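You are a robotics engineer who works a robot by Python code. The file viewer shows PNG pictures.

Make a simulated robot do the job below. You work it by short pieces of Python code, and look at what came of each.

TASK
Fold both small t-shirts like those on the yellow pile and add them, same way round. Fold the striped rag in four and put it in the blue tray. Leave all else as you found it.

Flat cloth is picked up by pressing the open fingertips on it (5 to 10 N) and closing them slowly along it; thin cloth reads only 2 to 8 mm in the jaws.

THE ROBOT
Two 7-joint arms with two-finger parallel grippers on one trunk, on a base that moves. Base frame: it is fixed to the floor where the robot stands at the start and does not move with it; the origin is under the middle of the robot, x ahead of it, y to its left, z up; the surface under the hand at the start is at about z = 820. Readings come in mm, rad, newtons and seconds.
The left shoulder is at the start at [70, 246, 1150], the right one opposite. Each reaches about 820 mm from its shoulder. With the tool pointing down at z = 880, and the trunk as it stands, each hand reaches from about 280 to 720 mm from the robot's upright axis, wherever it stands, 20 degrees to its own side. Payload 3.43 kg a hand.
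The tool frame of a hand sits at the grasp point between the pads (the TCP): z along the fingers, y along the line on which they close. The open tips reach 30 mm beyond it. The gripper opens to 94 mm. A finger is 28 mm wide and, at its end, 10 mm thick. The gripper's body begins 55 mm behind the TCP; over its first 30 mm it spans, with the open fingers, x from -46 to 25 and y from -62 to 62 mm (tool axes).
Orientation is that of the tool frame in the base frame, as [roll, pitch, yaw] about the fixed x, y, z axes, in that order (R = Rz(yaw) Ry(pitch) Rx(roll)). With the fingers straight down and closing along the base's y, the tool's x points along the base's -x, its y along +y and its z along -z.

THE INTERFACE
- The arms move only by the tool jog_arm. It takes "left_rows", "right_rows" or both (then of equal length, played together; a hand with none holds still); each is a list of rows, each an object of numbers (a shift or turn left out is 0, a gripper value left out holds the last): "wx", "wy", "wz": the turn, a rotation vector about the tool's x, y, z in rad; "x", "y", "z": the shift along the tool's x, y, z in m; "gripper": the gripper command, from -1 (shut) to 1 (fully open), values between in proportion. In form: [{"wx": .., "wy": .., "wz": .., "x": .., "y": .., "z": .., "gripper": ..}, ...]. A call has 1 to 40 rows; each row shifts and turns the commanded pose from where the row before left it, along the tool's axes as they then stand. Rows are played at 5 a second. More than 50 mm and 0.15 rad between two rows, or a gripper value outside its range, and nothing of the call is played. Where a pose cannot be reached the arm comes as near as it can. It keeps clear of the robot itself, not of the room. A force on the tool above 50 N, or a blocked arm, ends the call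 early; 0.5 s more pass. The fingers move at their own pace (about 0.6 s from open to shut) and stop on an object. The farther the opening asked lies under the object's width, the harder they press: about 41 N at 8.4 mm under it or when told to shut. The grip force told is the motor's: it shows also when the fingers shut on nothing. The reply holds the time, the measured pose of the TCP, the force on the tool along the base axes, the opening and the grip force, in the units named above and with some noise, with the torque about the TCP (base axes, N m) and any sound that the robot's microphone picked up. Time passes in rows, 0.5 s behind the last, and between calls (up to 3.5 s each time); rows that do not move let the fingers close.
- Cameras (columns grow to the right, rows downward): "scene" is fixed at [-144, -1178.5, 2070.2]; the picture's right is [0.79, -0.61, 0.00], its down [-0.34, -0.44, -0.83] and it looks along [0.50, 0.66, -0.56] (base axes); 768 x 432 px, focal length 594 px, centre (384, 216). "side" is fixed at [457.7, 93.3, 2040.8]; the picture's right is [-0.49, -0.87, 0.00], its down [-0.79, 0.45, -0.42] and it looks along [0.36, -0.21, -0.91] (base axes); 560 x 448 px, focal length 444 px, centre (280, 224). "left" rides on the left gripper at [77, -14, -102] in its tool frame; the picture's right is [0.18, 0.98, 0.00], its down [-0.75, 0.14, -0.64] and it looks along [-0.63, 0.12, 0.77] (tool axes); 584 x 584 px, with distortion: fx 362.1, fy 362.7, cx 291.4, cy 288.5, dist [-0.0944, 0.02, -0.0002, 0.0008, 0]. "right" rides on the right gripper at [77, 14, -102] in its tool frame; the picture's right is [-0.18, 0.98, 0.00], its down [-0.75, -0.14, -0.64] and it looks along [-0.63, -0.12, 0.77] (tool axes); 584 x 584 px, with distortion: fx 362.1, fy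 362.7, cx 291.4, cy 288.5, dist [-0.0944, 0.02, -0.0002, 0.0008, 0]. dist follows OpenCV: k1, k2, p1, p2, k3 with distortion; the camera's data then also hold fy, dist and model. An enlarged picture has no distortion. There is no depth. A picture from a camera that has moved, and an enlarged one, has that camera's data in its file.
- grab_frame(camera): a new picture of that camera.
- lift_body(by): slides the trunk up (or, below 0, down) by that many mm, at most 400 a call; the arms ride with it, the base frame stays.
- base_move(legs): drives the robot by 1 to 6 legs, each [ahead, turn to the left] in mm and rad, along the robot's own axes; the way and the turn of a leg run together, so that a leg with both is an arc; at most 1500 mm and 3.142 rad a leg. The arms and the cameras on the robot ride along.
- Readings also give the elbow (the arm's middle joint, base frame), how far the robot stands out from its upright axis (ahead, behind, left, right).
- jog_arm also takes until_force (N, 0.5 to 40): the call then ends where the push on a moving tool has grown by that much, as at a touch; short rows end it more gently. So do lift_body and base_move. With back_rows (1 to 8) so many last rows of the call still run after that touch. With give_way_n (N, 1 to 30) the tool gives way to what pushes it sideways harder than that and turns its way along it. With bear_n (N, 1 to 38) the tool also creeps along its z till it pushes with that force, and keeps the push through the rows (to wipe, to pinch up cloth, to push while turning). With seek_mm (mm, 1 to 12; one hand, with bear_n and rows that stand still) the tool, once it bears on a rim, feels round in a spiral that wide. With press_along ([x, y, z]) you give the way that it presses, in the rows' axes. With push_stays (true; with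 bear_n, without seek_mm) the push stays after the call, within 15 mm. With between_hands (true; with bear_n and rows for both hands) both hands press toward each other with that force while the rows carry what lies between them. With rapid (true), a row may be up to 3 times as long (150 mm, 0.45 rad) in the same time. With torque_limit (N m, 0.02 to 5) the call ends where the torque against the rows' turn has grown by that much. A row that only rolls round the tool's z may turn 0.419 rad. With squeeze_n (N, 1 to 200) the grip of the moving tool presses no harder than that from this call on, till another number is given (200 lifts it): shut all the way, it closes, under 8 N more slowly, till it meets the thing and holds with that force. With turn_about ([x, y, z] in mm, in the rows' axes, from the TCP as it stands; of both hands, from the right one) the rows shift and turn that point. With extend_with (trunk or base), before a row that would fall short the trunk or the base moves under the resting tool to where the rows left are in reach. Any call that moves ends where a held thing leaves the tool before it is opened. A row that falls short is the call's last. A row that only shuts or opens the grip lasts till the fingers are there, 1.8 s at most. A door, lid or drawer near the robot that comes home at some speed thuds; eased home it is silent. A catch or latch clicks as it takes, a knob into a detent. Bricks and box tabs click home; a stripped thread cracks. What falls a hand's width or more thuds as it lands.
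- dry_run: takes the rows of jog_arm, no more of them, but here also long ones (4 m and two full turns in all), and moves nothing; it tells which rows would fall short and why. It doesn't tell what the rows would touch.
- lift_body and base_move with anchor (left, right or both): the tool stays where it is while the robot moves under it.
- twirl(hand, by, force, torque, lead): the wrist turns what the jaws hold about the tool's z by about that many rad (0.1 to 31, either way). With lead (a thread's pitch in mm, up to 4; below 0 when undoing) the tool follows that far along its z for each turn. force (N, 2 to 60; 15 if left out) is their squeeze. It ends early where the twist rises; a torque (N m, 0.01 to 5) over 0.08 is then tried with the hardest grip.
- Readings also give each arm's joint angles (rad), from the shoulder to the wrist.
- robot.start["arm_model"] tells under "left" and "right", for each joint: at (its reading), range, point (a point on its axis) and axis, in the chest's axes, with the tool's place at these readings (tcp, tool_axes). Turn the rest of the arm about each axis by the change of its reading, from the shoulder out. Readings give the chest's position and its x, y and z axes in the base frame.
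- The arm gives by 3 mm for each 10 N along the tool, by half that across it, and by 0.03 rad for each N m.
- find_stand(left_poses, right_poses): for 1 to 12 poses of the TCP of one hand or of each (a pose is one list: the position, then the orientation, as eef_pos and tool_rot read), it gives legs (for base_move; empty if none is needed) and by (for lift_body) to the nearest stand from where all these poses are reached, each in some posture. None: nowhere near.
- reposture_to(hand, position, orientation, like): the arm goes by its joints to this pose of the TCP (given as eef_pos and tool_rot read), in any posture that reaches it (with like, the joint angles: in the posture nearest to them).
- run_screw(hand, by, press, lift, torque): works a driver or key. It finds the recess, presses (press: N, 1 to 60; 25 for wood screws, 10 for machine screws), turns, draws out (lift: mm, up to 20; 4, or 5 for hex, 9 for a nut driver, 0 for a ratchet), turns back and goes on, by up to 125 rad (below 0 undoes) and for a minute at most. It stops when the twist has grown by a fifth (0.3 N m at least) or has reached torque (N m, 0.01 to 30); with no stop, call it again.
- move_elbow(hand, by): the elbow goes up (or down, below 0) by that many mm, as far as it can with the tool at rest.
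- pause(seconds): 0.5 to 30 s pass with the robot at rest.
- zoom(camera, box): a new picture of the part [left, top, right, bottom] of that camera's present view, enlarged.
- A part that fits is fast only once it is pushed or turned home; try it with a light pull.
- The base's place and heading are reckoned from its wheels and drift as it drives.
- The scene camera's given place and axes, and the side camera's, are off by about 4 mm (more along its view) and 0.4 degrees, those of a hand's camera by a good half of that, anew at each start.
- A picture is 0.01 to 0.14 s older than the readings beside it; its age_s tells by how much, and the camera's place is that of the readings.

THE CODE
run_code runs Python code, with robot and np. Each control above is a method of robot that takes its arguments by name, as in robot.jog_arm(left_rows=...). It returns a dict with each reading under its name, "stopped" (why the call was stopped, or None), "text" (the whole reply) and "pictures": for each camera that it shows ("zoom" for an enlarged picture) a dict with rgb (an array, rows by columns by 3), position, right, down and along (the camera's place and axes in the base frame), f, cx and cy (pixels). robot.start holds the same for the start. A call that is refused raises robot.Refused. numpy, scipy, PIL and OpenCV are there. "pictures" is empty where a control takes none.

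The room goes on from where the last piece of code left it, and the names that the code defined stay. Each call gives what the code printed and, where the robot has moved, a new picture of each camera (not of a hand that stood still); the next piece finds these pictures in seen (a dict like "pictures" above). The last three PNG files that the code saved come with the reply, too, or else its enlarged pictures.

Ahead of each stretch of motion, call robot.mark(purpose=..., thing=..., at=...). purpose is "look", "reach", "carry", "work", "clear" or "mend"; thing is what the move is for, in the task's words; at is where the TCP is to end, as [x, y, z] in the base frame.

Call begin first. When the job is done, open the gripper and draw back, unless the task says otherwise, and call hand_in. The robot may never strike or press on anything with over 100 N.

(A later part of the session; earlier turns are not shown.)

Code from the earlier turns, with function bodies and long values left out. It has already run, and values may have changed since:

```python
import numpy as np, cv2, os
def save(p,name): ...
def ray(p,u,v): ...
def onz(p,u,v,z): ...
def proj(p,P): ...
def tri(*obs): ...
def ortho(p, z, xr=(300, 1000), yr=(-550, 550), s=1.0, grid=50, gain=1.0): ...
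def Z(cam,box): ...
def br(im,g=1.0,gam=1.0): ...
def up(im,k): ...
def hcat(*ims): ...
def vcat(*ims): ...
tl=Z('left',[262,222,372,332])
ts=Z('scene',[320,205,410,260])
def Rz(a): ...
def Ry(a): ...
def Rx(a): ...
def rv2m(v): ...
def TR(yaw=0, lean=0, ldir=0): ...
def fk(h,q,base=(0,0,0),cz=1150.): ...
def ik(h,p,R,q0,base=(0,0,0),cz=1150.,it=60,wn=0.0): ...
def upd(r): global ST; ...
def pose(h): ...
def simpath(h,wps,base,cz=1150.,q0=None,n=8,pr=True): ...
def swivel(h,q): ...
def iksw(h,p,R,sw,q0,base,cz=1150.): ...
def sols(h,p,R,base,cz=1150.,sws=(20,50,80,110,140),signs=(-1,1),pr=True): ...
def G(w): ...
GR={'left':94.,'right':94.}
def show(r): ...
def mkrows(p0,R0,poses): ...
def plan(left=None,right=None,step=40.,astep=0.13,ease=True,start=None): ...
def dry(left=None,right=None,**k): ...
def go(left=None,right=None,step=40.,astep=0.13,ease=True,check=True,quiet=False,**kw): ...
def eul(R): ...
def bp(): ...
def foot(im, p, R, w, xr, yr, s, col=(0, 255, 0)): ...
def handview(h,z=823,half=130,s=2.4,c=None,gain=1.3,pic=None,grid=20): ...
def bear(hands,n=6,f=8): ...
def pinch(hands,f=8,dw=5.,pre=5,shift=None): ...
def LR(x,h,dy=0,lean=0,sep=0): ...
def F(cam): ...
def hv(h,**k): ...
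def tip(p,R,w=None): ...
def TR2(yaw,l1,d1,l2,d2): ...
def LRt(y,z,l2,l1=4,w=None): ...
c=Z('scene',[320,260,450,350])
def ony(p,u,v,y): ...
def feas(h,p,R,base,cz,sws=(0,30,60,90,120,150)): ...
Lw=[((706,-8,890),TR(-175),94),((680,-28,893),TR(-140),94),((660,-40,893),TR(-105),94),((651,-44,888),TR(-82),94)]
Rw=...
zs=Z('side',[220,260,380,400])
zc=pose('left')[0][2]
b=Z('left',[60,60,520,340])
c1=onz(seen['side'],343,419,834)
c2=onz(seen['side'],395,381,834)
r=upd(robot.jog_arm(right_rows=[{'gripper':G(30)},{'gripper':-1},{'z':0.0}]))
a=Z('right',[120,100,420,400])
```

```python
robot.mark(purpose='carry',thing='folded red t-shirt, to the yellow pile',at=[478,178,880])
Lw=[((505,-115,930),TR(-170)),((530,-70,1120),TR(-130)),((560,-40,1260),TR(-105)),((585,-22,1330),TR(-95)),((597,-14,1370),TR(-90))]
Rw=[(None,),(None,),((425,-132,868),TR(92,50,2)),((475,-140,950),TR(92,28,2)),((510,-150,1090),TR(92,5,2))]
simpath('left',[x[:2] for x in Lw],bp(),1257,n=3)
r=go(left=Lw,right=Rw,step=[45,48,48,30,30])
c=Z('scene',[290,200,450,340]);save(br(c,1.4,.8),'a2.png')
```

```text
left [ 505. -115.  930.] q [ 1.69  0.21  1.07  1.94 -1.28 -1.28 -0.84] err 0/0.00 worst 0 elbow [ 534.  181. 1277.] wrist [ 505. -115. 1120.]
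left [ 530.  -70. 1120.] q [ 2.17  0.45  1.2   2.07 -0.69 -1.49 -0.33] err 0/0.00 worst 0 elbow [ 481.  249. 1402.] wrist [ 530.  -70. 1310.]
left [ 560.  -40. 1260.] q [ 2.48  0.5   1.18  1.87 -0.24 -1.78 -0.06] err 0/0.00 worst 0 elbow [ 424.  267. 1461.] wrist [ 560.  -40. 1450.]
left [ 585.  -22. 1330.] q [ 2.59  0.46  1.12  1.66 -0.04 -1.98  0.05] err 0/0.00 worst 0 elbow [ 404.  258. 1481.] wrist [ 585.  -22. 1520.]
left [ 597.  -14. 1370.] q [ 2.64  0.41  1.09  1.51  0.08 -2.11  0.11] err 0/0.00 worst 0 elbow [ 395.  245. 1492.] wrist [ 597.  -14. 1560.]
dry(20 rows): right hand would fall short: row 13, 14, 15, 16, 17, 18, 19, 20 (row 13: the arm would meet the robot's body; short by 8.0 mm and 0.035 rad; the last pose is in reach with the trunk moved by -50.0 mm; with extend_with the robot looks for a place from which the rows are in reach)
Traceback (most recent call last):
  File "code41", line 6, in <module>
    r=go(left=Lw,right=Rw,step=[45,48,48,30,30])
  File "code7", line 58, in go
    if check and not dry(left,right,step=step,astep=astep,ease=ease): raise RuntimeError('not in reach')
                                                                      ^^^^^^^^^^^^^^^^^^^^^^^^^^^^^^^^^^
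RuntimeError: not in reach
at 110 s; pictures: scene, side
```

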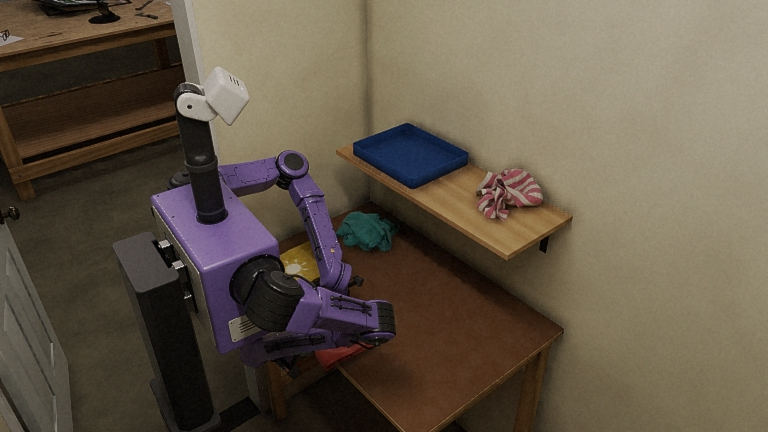

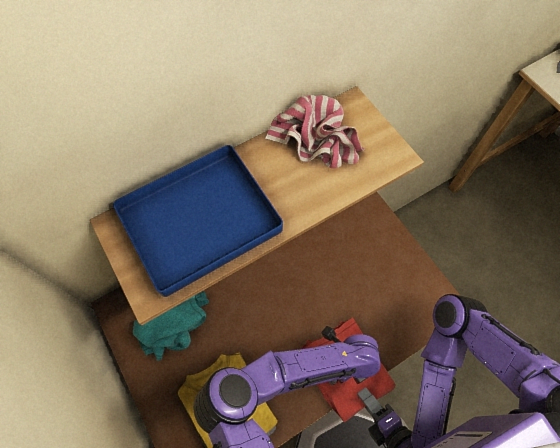

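```python
cands=[[((445,-132,875),TR(92,54,2)),((520,-140,945),TR(92,36,2)),((550,-150,1090),TR(92,5,2))],
       [((450,-132,872),TR(92,58,2)),((545,-140,940),TR(92,42,2)),((575,-150,1090),TR(92,5,2))]]
for c in cands:
    Rw=[(None,),(None,)]+c
    if dry(left=Lw,right=Rw,step=[45,48,48,30,30]):
        r=go(left=Lw,right=Rw,step=[45,48,48,30,30],check=False);break
c=Z('scene',[290,200,450,340]);save(br(c,1.4,.8),'a2.png')
```

```text
dry(20 rows): every row is in reach
t=115.4 stop=None base=[162.7, -82.2, -0.05] cz=1258
 left p=[ 598.   -13.2 1367.7] rpy=[-180.    0.   90.] F=[0.5, 0.8, -0.4] w=94.0 gf=0 q=[ 2.64  0.42  1.08  1.53  0.08 -2.09  0.11] elb=[396.0, 249.0, 1492.0]
 right p=[ 549.8 -150.9 1090.1] rpy=[-175.    0.  -88.] F=[-0.5, -0.6, -0.8] w=8.4 gf=33 q=[ 2.    0.56  1.25  2.13 -0.94 -1.54  0.3 ] elb=[460.0, -470.0, 1358.0]
left joints allow a turn about the tool's z of: [4.014, -3.316]
right joints allow a turn about the tool's z of: [4.014, -4.014]
at 115 s; pictures: scene, right, left, side, a2.png
```

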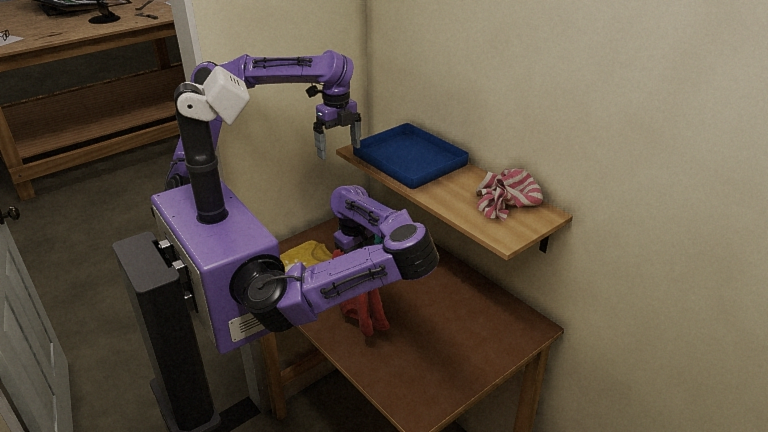

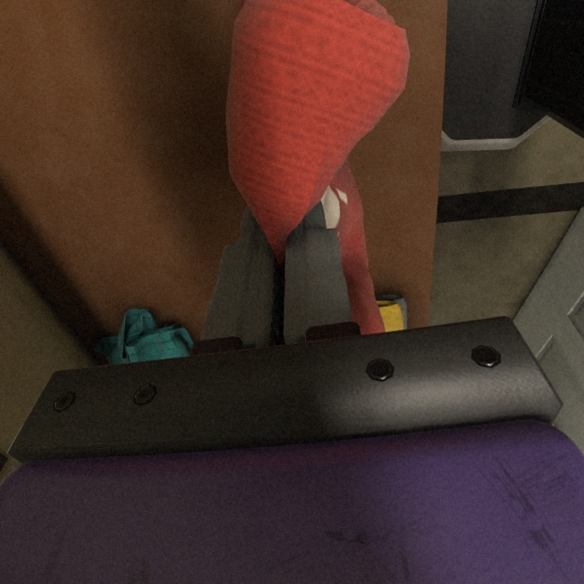

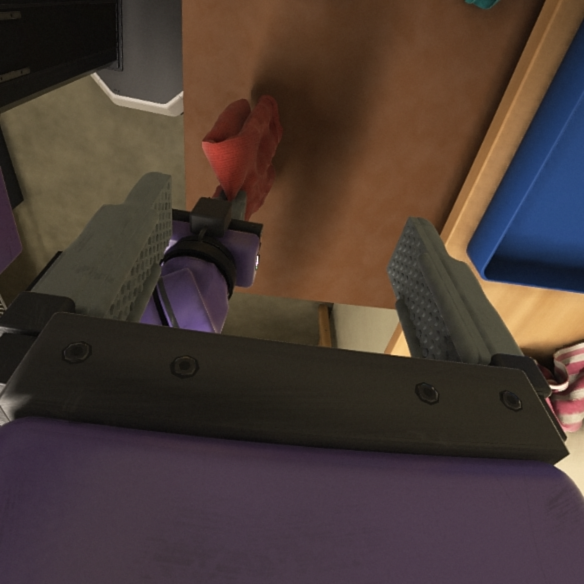

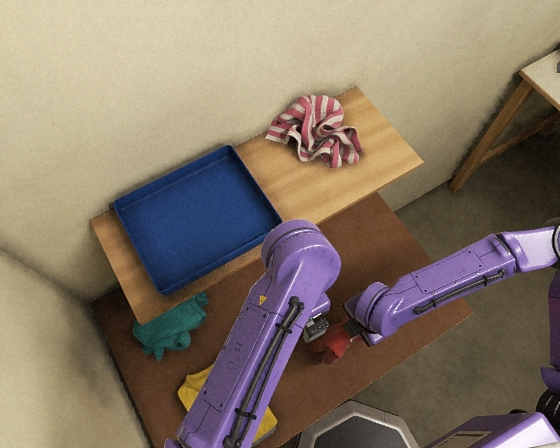

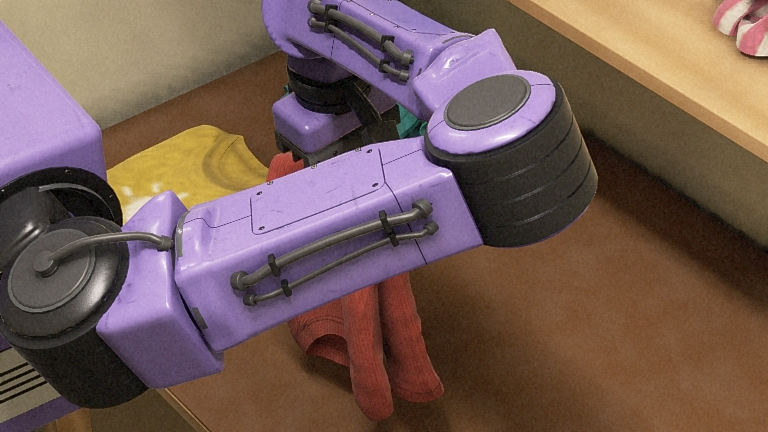

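```python
r=upd(robot.base_move(legs=[[0,0.58]]));show(r)
pl=F('left');pr=F('right')
save(hcat(ortho(pl,848,(400,800),(-50,400),1.6,20,1.2),ortho(pr,848,(400,800),(-50,400),1.6,20,1.5)),'a1.png')
c=Z('scene',[270,200,410,320]);save(br(c,1.4,.8),'a2.png')
```

```text
t=119.2 stop=None base=[169.2, -81.2, 0.542] cz=1258
 left p=[ 489.7  212.1 1367.5] rpy=[-180.    0.  123.] F=[-0.1, 0.1, -1.3] w=94.0 gf=0 q=[ 2.64  0.42  1.08  1.53  0.08 -2.09  0.11] elb=[177.0, 321.0, 1493.1]
 right p=[ 525.5   70.8 1089.2] rpy=[-175.    0.  -54.] F=[-0.3, 0.0, -0.3] w=8.2 gf=32 q=[ 2.    0.56  1.25  2.13 -0.95 -1.54  0.3 ] elb=[626.0, -245.0, 1357.0]
at 120 s; pictures: scene, right, left, side, a1.png, a2.png
```

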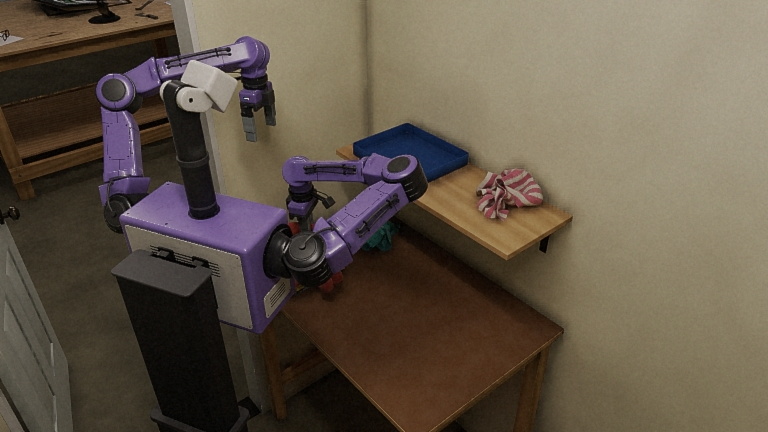

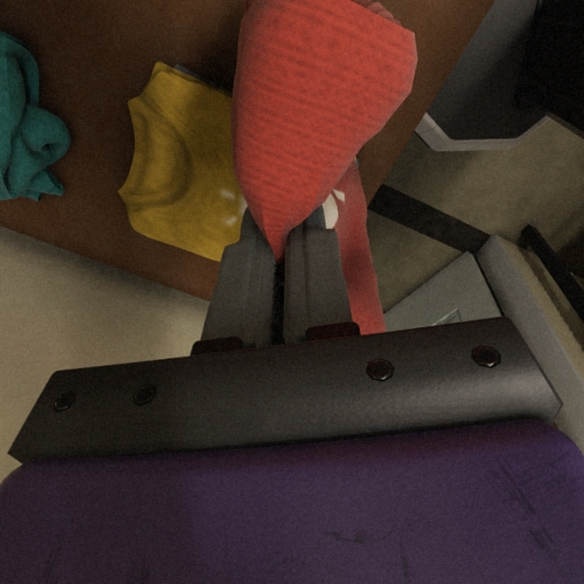

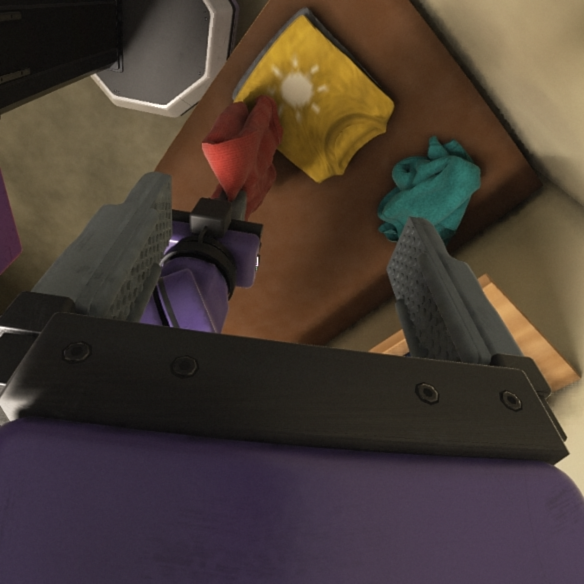

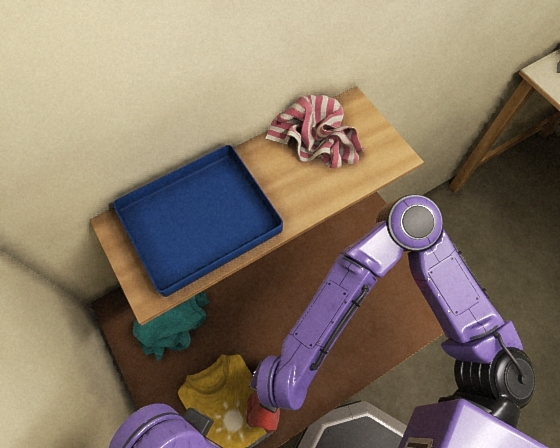

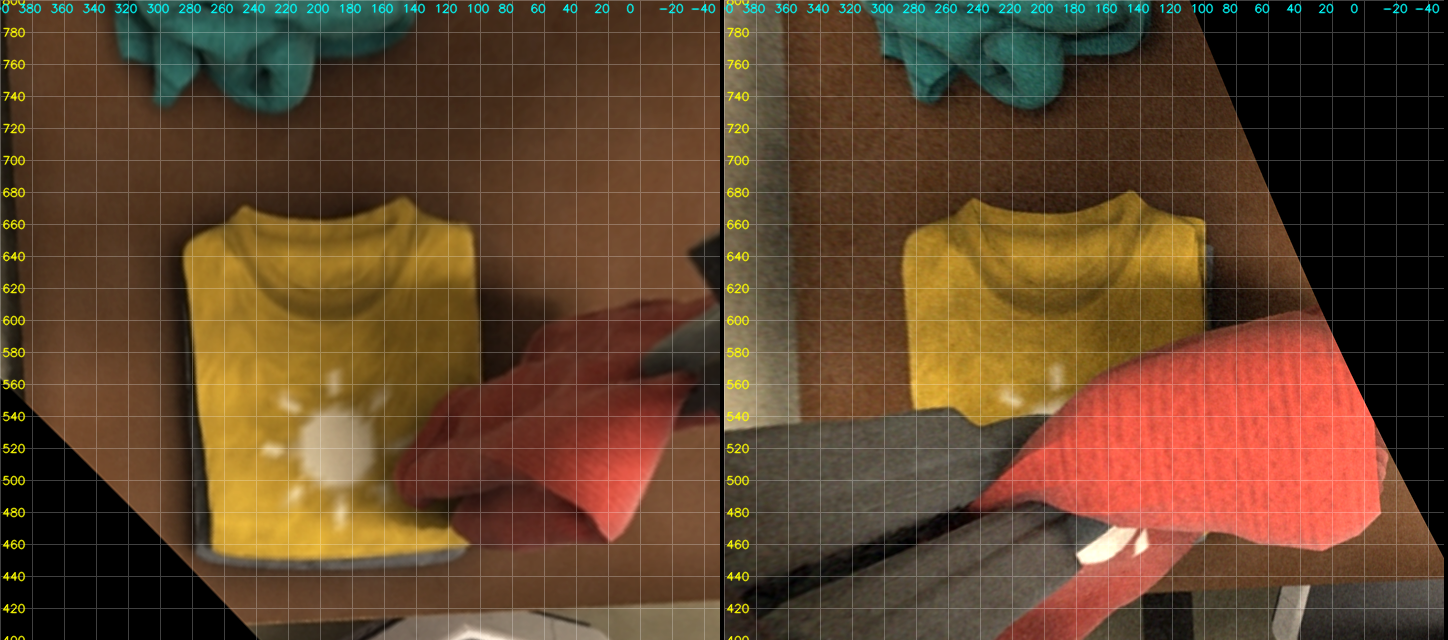

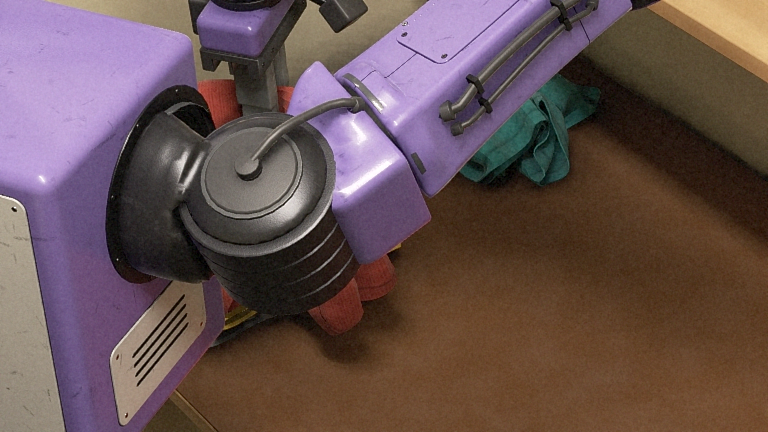

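```python
Rw=[tip((560,110,1068),TR(170,5,3)),tip((610,160,1068),TR(225,8,3)),tip((680,195,1060),TR(273,15,3))]
lay=[tip((668,194,1034),TR(273,18,3)),tip((635,192,1006),TR(273,26,3)),tip((575,189,958),TR(273,42,3)),tip((525,186,905),TR(273,56,3)),tip((497,185,873),TR(273,64,3))]
simpath('right',[x[:2] for x in Rw+lay],bp(),1258,n=4)
if dry(right=Rw+lay,astep=0.14):
    r=go(right=Rw,step=30,astep=0.14,check=False)
    c=Z('scene',[270,190,410,310]);d=Z('left',[200,30,460,290]);save(hcat(br(c,1.4,.8),br(d,1.2,.8)),'a2.png')
```

```text
right [ 557.4  109.9 1097.9] q [ 1.86  0.47  1.37  1.91 -0.89 -1.75 -0.48] err 0/0.00 worst 0 elbow [ 634. -211. 1330.] wrist [ 541.  109. 1287.]
right [ 605.8  159.8 1097.7] q [ 1.67  0.35  1.54  1.63 -0.98 -1.94 -1.48] err 0/0.00 worst 0 elbow [ 634. -173. 1285.] wrist [ 579.  158. 1286.]
right [ 672.2  194.6 1089. ] q [ 1.53  0.24  1.67  1.37 -1.21 -2.03 -2.44] err 0/0.00 worst 0 elbow [ 624. -143. 1248.] wrist [ 623.  192. 1273.]
right [ 658.7  193.5 1062.5] q [ 1.49  0.25  1.63  1.44 -1.31 -1.99 -2.39] err 0/0.00 worst 0 elbow [ 624. -144. 1237.] wrist [ 600.  190. 1243.]
right [ 621.9  191.3 1033. ] q [ 1.48  0.22  1.52  1.58 -1.44 -2.   -2.2 ] err 0/0.00 worst 0 elbow [ 620. -138. 1230.] wrist [ 539.  187. 1204.]
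right [555.  187.9 980.3] q [ 1.45  0.04  1.29  1.67 -1.58 -2.14 -1.78] err 0/0.00 worst 0 elbow [ 594.  -95. 1216.] wrist [ 428.  181. 1121.]
right [500.2 184.7 921.8] q [ 1.36 -0.21  1.05  1.54 -1.59 -2.33 -1.43] err 0/0.00 worst 0 elbow [ 542.  -44. 1184.] wrist [ 343.  176. 1028.]
right [470.1 183.6 886.2] q [ 1.24 -0.37  0.91  1.37 -1.56 -2.44 -1.27] err 0/0.00 worst 0 elbow [ 497.  -23. 1156.] wrist [300. 175. 969.]
dry(27 rows): every row is in reach
t=124.8 stop=None base=[169.2, -81.2, 0.542] cz=1257
 left p=[ 489.2  212.9 1367.6] rpy=[-180.    0.  123.] F=[-0.5, 0.5, -0.9] w=94.0 gf=0 q=[ 2.64  0.42  1.08  1.52  0.08 -2.09  0.11] elb=[177.0, 320.0, 1492.0]
 right p=[ 672.   194.7 1089. ] rpy=[165.   0.  93.] F=[-0.5, -0.1, -0.2] w=7.8 gf=31 q=[ 1.54  0.23  1.66  1.35 -1.21 -2.02 -2.46] elb=[620.0, -143.0, 1249.9]
right joints allow a turn about the tool's z of: [6.109, -0.524]
at 125 s; pictures: scene, right, side, a2.png
```

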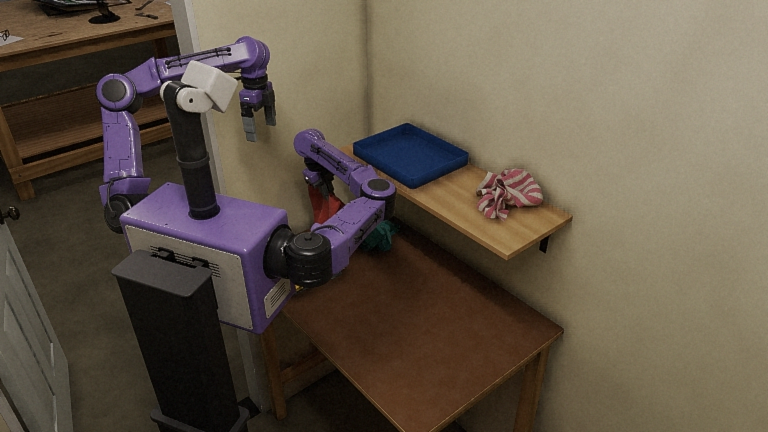

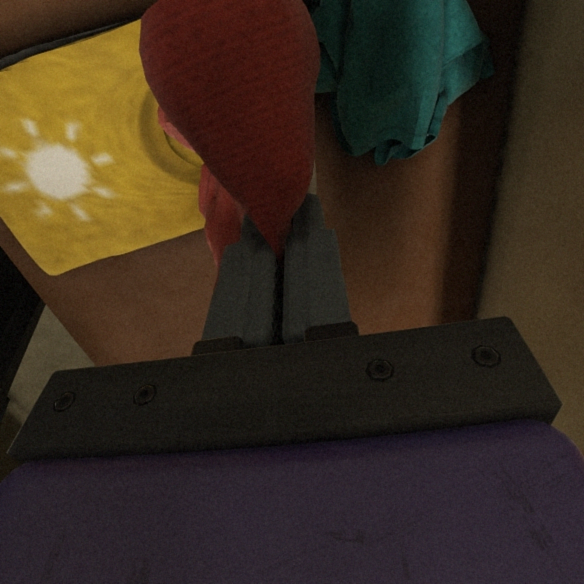

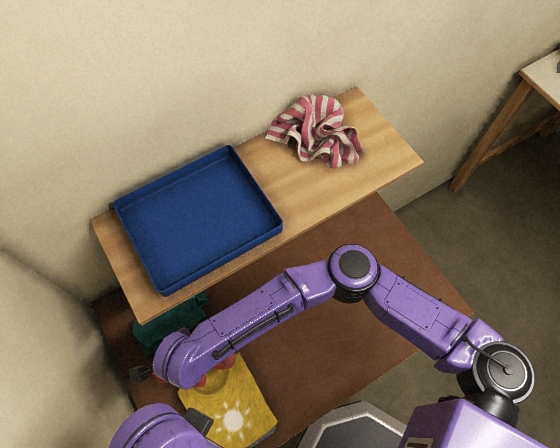

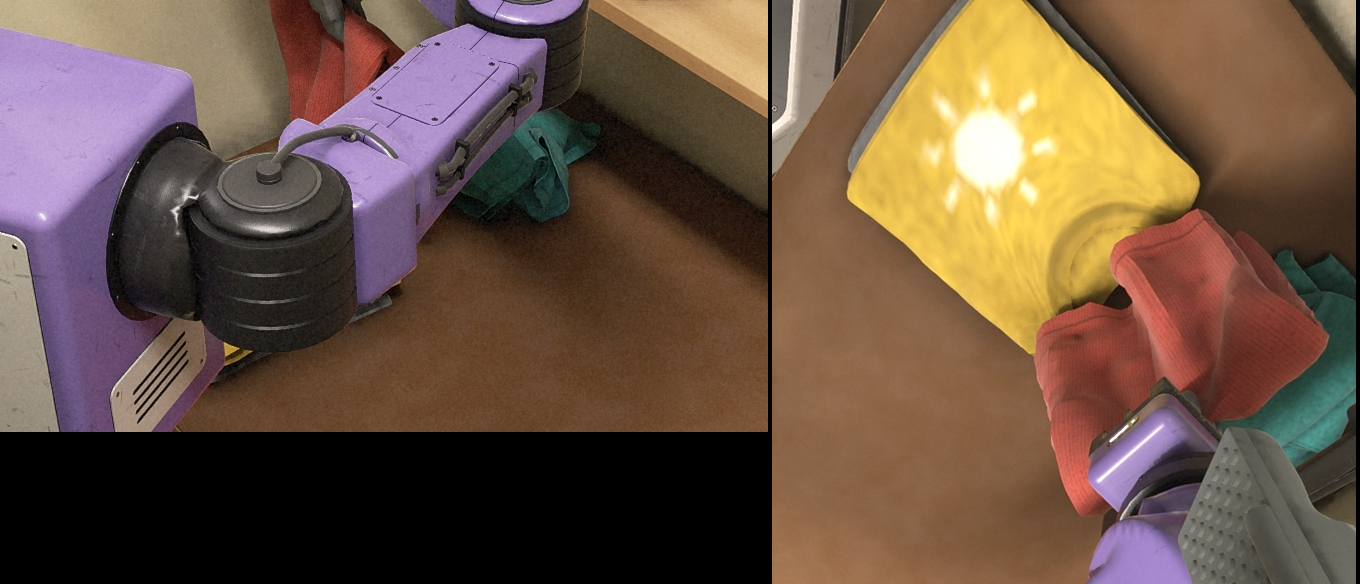

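```python
print([onz(d,u,v,880).round() for u,v in[(425,210),(343,250),(357,310),(268,327)]])
r=go(right=lay,step=16,astep=0.1)
pl=F('left');d=Z('left',[200,0,460,260])
save(hcat(ortho(d,865,(400,760),(20,360),1.7,20,1.2),br(d,1.2,.8)),'a1.png')
```

```text
[array([651., 271., 880.]), array([630., 213., 880.]), array([673., 192., 880.]), array([633., 134., 880.])]
dry(20 rows): every row is in reach
t=133.3 stop=None base=[169.2, -81.2, 0.542] cz=1258
 left p=[ 489.2  213.  1367.4] rpy=[-180.    0.  123.] F=[-1.0, 0.1, -0.8] w=94.0 gf=0 q=[ 2.64  0.42  1.08  1.53  0.08 -2.09  0.11] elb=[177.0, 320.0, 1492.0]
 right p=[470.  184.2 886.4] rpy=[116.   0.  93.] F=[1.7, -0.4, 4.9] w=7.4 gf=30 q=[ 1.22 -0.36  0.93  1.36 -1.58 -2.47 -1.27] elb=[495.0, -27.0, 1150.0]
right joints allow a turn about the tool's z of: [4.887, -1.571]
at 133 s; pictures: scene, right, side, a1.png
```

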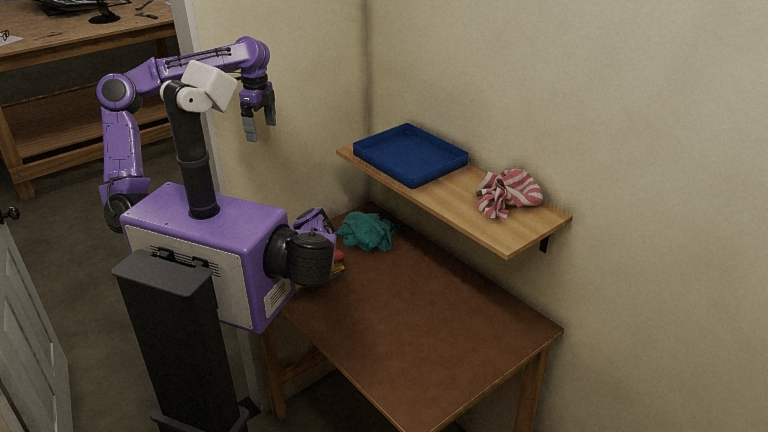

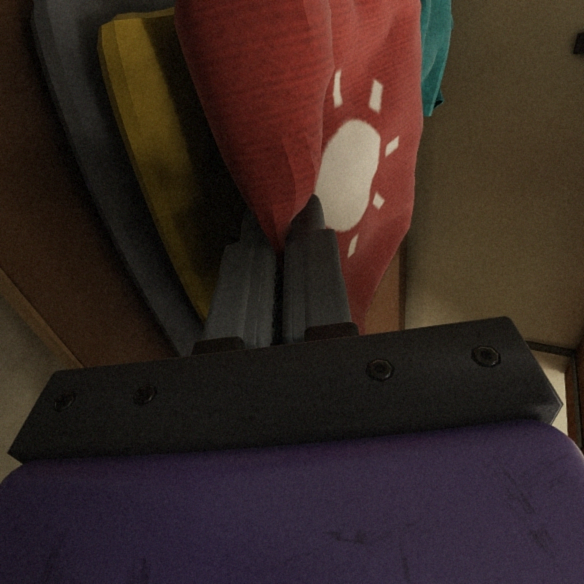

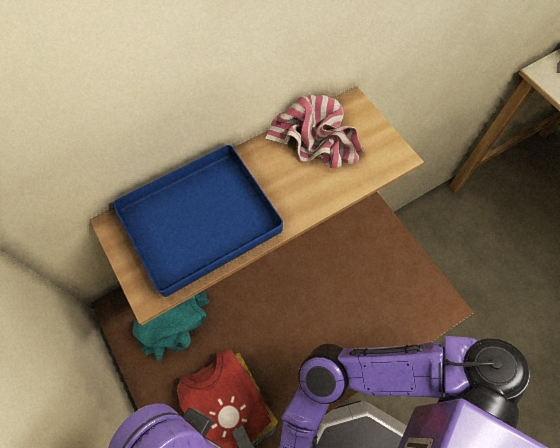

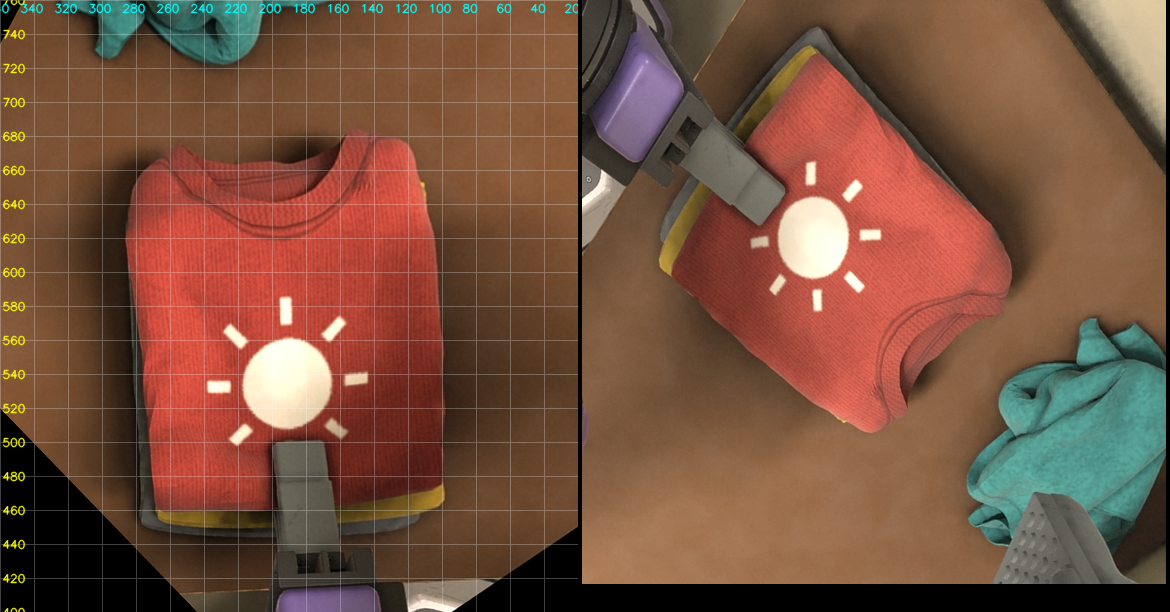

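```python
robot.mark(purpose='clear',thing='red t-shirt on the pile',at=[420,182,910])
Rw=[tip((496,185,876),TR(273,63,3),24),tip((470,184,879),TR(273,58,3)),tip((444,183,886),TR(273,52,3))]
if dry(right=Rw,step=12,ease=False):
    r=go(right=Rw,step=12,ease=False,check=False)
    d=Z('left',[200,0,460,260]);e=Z('right',[0,0,584,400])
    save(hcat(ortho(d,865,(400,760),(20,360),1.7,20,1.2),br(e,1.6,.8)),'a1.png')
```

```text
dry(6 rows): every row is in reach
t=135.4 stop=None base=[169.2, -81.2, 0.542] cz=1258
 left p=[ 489.   213.2 1367.5] rpy=[-180.    0.  123.] F=[-0.4, 0.5, -0.5] w=94.0 gf=0 q=[ 2.64  0.42  1.08  1.53  0.08 -2.09  0.11] elb=[177.0, 320.0, 1492.0]
 right p=[420.6 181.4 904.4] rpy=[128.   0.  93.] F=[0.8, -0.4, 1.4] w=23.6 gf=0 q=[ 1.25 -0.34  1.06  1.5  -1.47 -2.44 -1.29] elb=[502.0, -27.0, 1162.0]
right joints allow a turn about the tool's z of: [2.094, -1.745]
at 135 s; pictures: scene, right, side, a1.png
```

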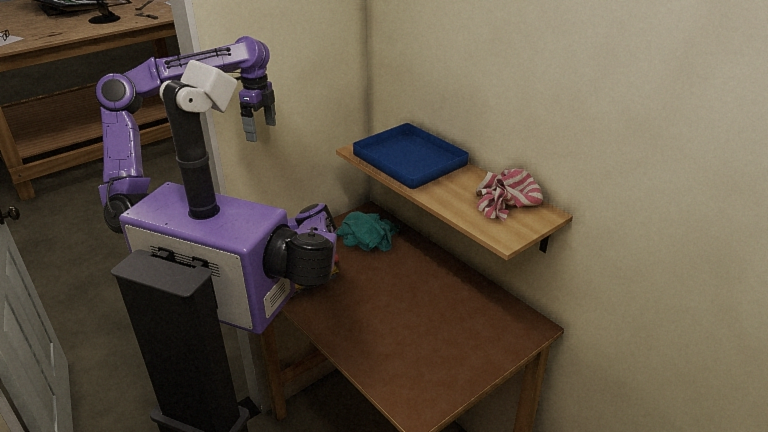

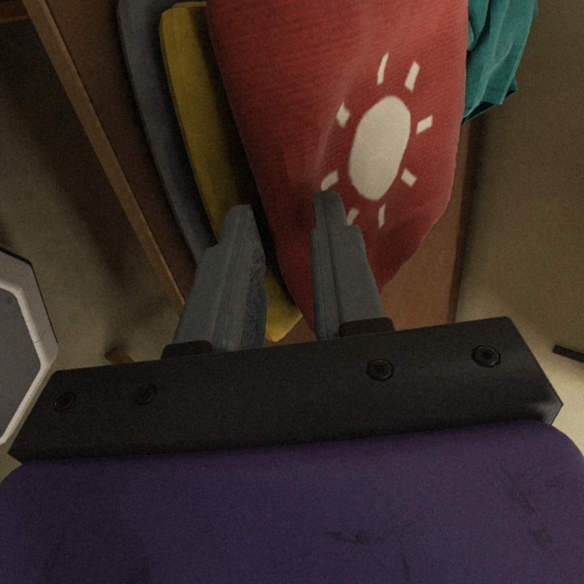

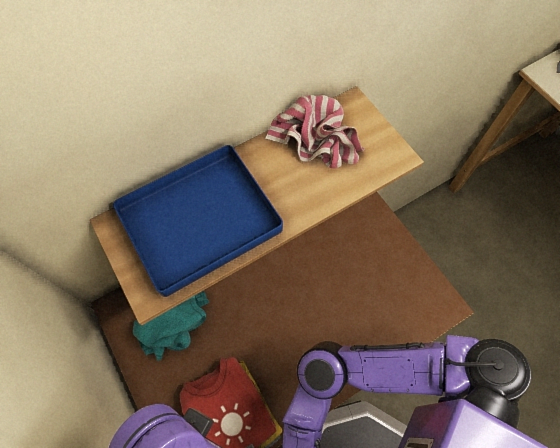

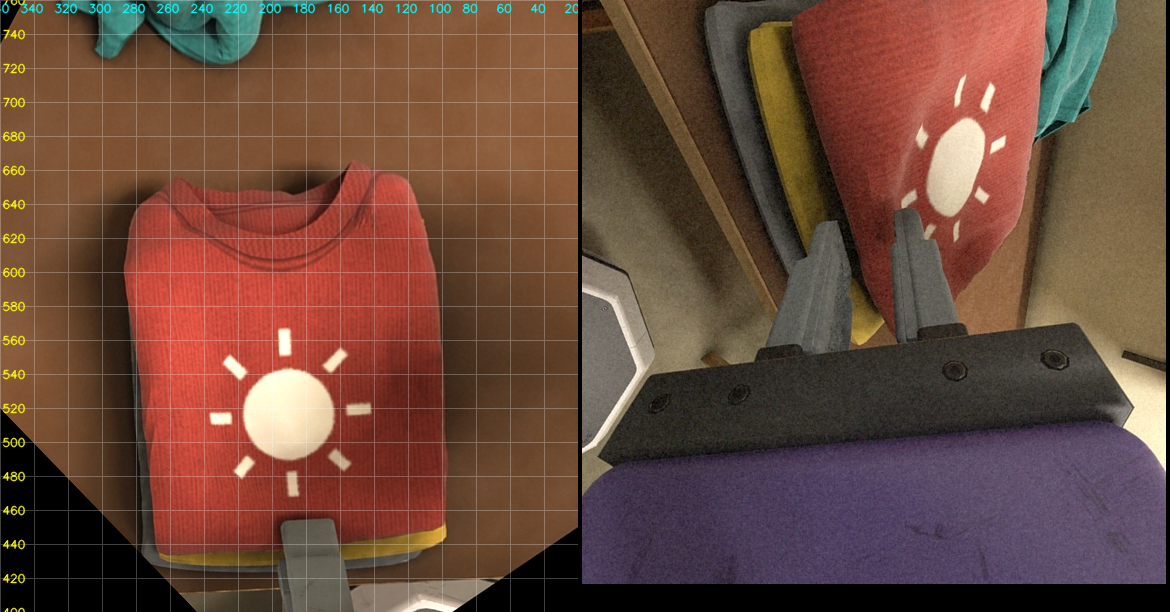

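```python
pl=F('left');pr=F('right');ps=F('side')
def blob(p,u,v,rad=40,thr=None):
    im=p['rgb'].astype(int);m=(im[...,2]>(thr or 0.55*im[int(v),int(u),2]+10)).astype(np.uint8)
    n,lab,st,c=cv2.connectedComponentsWithStats(m);k=lab[int(v),int(u)];return c[k]
a=blob(pl,300,97);b=blob(pr,380,147);c=blob(ps,232,424);print(a,b,c)
print(tri((pl,*a),(pr,*b)),tri((pl,*a),(pr,*b),(ps,*c)))
e=Z('right',[100,0,500,400]);f=Z('side',[160,340,300,448]);g=Z('scene',[270,240,370,310])
save(hcat(br(e,1.7,.8),br(f,1.5,.8)),'a1.png')
```

```text
[295.2  88.9] [379.7 146.1] [231.2 423.8]
(array([512.8, 194.7, 890.3]), [0.2, 0.2]) (array([517.8, 192.2, 886.5]), [4.9, 1.3, 4.5])
at 135 s; pictures: a1.png
```

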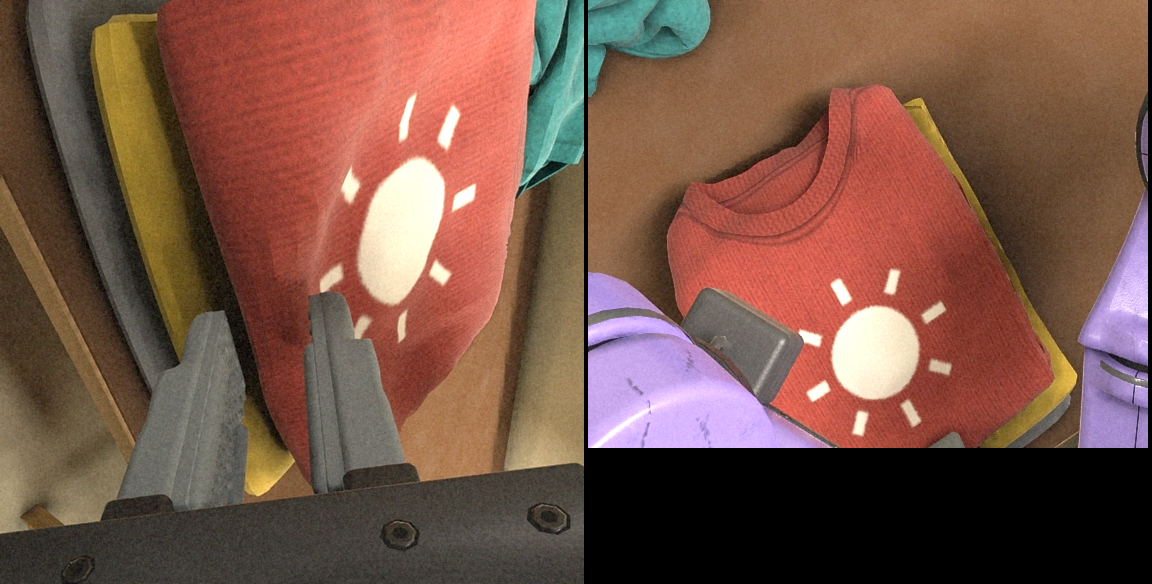

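```python
robot.mark(purpose='mend',thing='pile: pat the red t-shirt flat and slide the pile back 20 mm',at=[470,187,900])
Rw=[tip((426,182,897),TR(273,46,3),24),tip((432,182,930),TR(265,32,3),40),tip((455,185,945),TR(225,12,3),70),tip((465,187,935),TR(183,0,3),94)]
simpath('right',[x[:2] for x in Rw],bp(),1258,n=4)
if dry(right=Rw,step=30,astep=0.14):
    r=go(right=Rw,step=30,astep=0.14,check=False)
```

```text
right [404.4 180.9 917.8] q [ 1.27 -0.32  1.13  1.56 -1.42 -2.42 -1.3 ] err 0/0.00 worst 0 elbow [ 510.  -27. 1167.] wrist [ 268.  174. 1050.]
right [416.1 181.2 955.4] q [ 1.3  -0.15  1.33  1.71 -1.4  -2.31 -1.35] err 0/0.00 worst 0 elbow [ 551.  -56. 1176.] wrist [ 316.  176. 1117.]
right [448.8 184.7 974.3] q [ 1.27  0.06  1.54  1.72 -1.35 -2.08 -1.02] err 0/0.00 worst 0 elbow [ 587. -102. 1170.] wrist [ 409.  183. 1160.]
right [465. 187. 965.] q [ 1.24  0.13  1.59  1.65 -1.28 -1.91 -0.52] err 0/0.00 worst 0 elbow [ 597. -122. 1164.] wrist [ 465.  187. 1155.]
dry(15 rows): every row is in reach
t=138.9 stop=None base=[169.2, -81.2, 0.542] cz=1258
 left p=[ 489.1  212.9 1367.5] rpy=[-180.    0.  123.] F=[-0.1, 0.7, -0.6] w=94.0 gf=0 q=[ 2.64  0.42  1.08  1.53  0.08 -2.09  0.11] elb=[177.0, 321.0, 1493.0]
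 right p=[464.9 186.4 964.9] rpy=[180.  -0.   3.] F=[-0.1, -0.5, 0.2] w=92.3 gf=0 q=[ 1.24  0.13  1.59  1.64 -1.28 -1.92 -0.52] elb=[593.0, -123.0, 1163.0]
right joints allow a turn about the tool's z of: [4.189, -2.618]
at 139 s; pictures: scene, right, side
```

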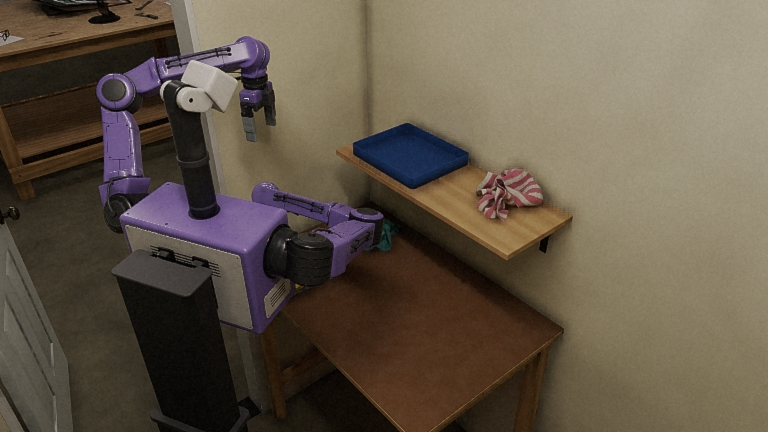

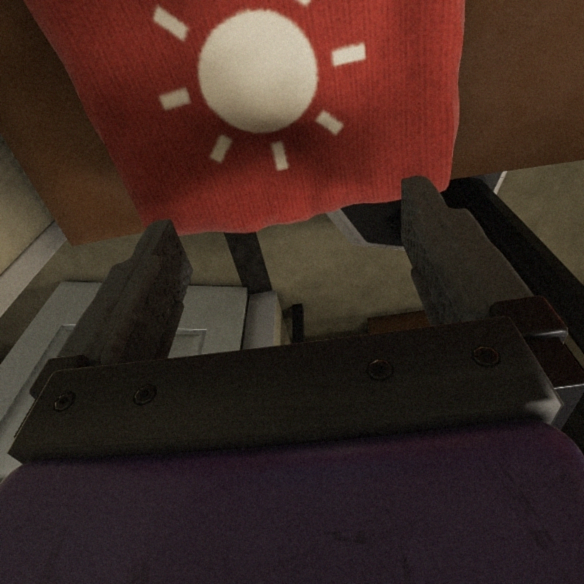

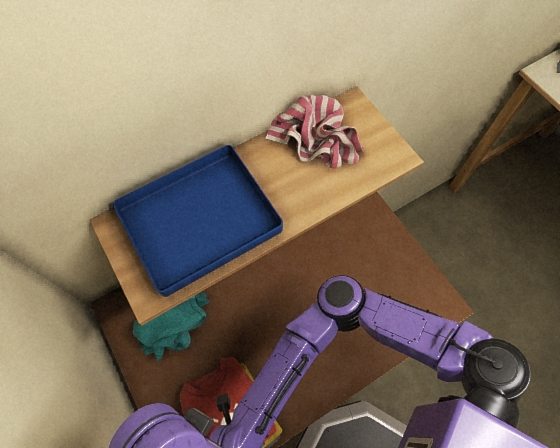

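```python
r=go(right=[((466,186,915),TR(183))],step=30,quiet=True)
r=upd(robot.jog_arm(right_rows=[{'z':0.006}]*10,until_force=6));show(r)
zc=pose('right')[0][2]
r=go(right=[((486,187,zc),)],step=7,bear_n=7,ease=False)
r=go(right=[((487,187,930),),((520,188,975),)],step=30)
pl=F('left');pr=F('right');ps=F('side')
save(ortho(F('right'),880,(400,720),(40,340),2,20,1.5),'a1.png')
```

```text
dry(2 rows): every row is in reach
t=141.4 stop=stopped in row 5 (right hand): the force on the tool changed by as much as was asked; the commanded pose now lies on the row's line, as far along as the tool got base=[169.2, -81.2, 0.542] cz=1258
 left p=[ 489.4  213.5 1367.2] rpy=[-180.    0.  123.] F=[0.9, 0.5, 0.0] w=94.0 gf=0 q=[ 2.64  0.42  1.08  1.53  0.07 -2.09  0.11] elb=[177.0, 321.0, 1493.0]
 right p=[465.7 187.2 901.6] rpy=[-180.    0.    3.] F=[-0.2, -1.7, 3.8] w=92.3 gf=0 q=[ 1.13  0.12  1.54  1.56 -1.46 -1.79 -0.64] elb=[580.0, -127.0, 1132.0]
right joints allow a turn about the tool's z of: [3.665, -2.269]
stopped in row 5 (right hand): the force on the tool changed by as much as was asked; the commanded pose now lies on the row's line, as far along as the tool got
dry(3 rows): every row is in reach
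t=142.6 stop=None base=[169.2, -81.3, 0.542] cz=1258
 left p=[ 488.   212.7 1367.8] rpy=[-180.    0.  123.] F=[-0.1, 0.3, -0.3] w=94.0 gf=0 q=[ 2.64  0.42  1.08  1.53  0.07 -2.09  0.11] elb=[177.0, 321.0, 1493.0]
 right p=[483.2 186.9 901. ] rpy=[-180.    0.    3.] F=[-4.0, -0.5, 5.3] w=92.3 gf=0 q=[ 1.13  0.14  1.55  1.53 -1.45 -1.77 -0.7 ] elb=[584.0, -132.0, 1135.0]
right joints allow a turn about the tool's z of: [3.665, -2.269]
dry(4 rows): every row is in reach
t=144.0 stop=None base=[169.2, -81.2, 0.542] cz=1258
 left p=[ 488.9  213.  1367.7] rpy=[-180.    0.  123.] F=[0.9, 1.2, -0.3] w=94.0 gf=0 q=[ 2.64  0.42  1.08  1.53  0.07 -2.09  0.11] elb=[177.0, 321.0, 1493.0]
 right p=[522.6 187.5 973.7] rpy=[-180.    0.    3.] F=[-0.7, -0.6, 0.1] w=92.3 gf=0 q=[ 1.27  0.2   1.62  1.57 -1.26 -1.89 -0.69] elb=[604.9, -139.0, 1174.0]
right joints allow a turn about the tool's z of: [4.363, -2.443]
at 144 s; pictures: scene, right, side, a1.png
```

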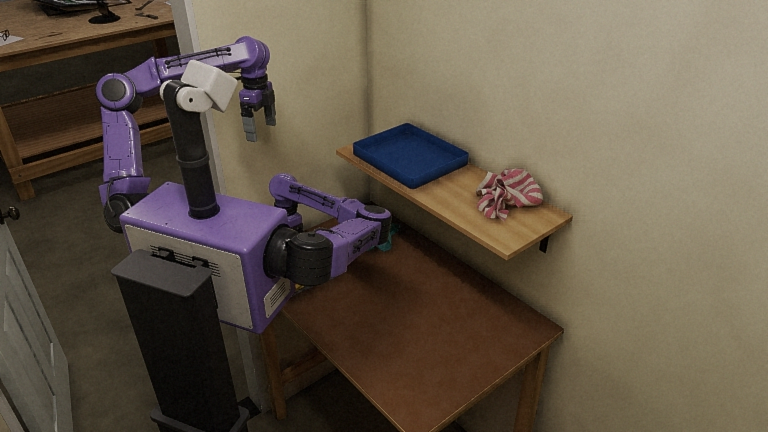

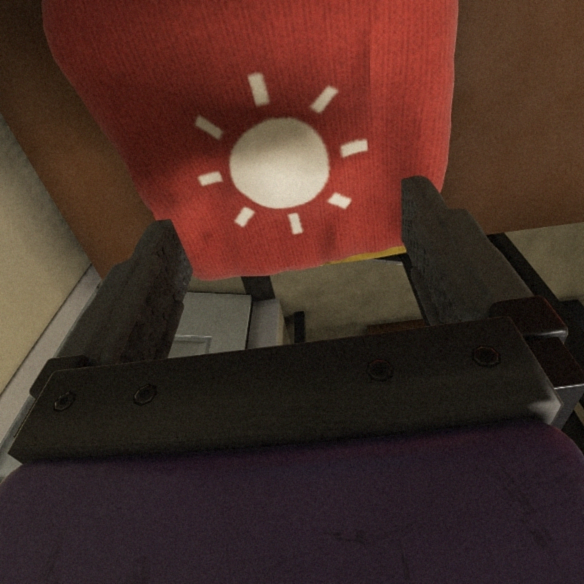

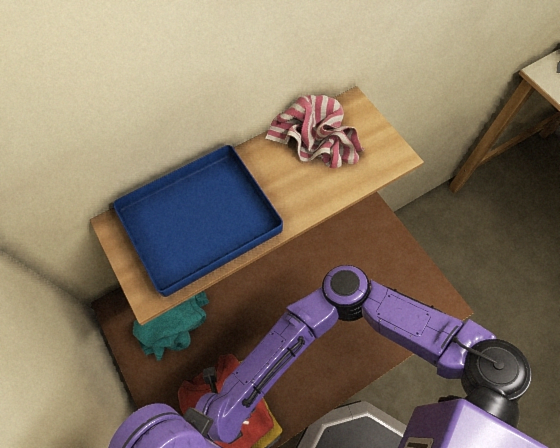

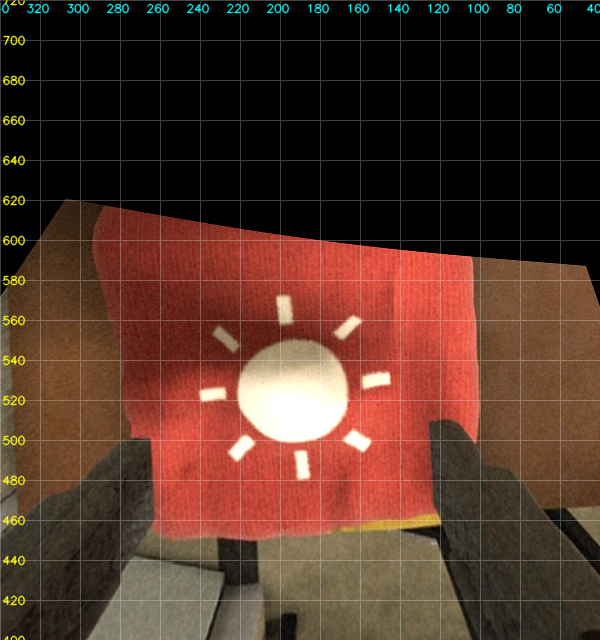

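```python
tl2=Z('left',[372,130,488,246]);ts2=Z('side',[125,285,215,365])
save(hcat(br(up(tl2['rgb'],1.3),1.4,.8),br(up(tl['rgb'],1.3),1.3,.8)),'a1.png')
save(hcat(ortho(tl2,850,(720,980),(70,350),2.6,20,1.7),ortho(tl,850,(720,980),(70,350),2.6,20,1.6)),'a2.png')
save(hcat(br(up(ts['rgb'],1.2),1.7,.8),br(ts2,2.2,.8)),'a3.png')
```

```text
at 144 s; pictures: a1.png, a2.png, a3.png
```

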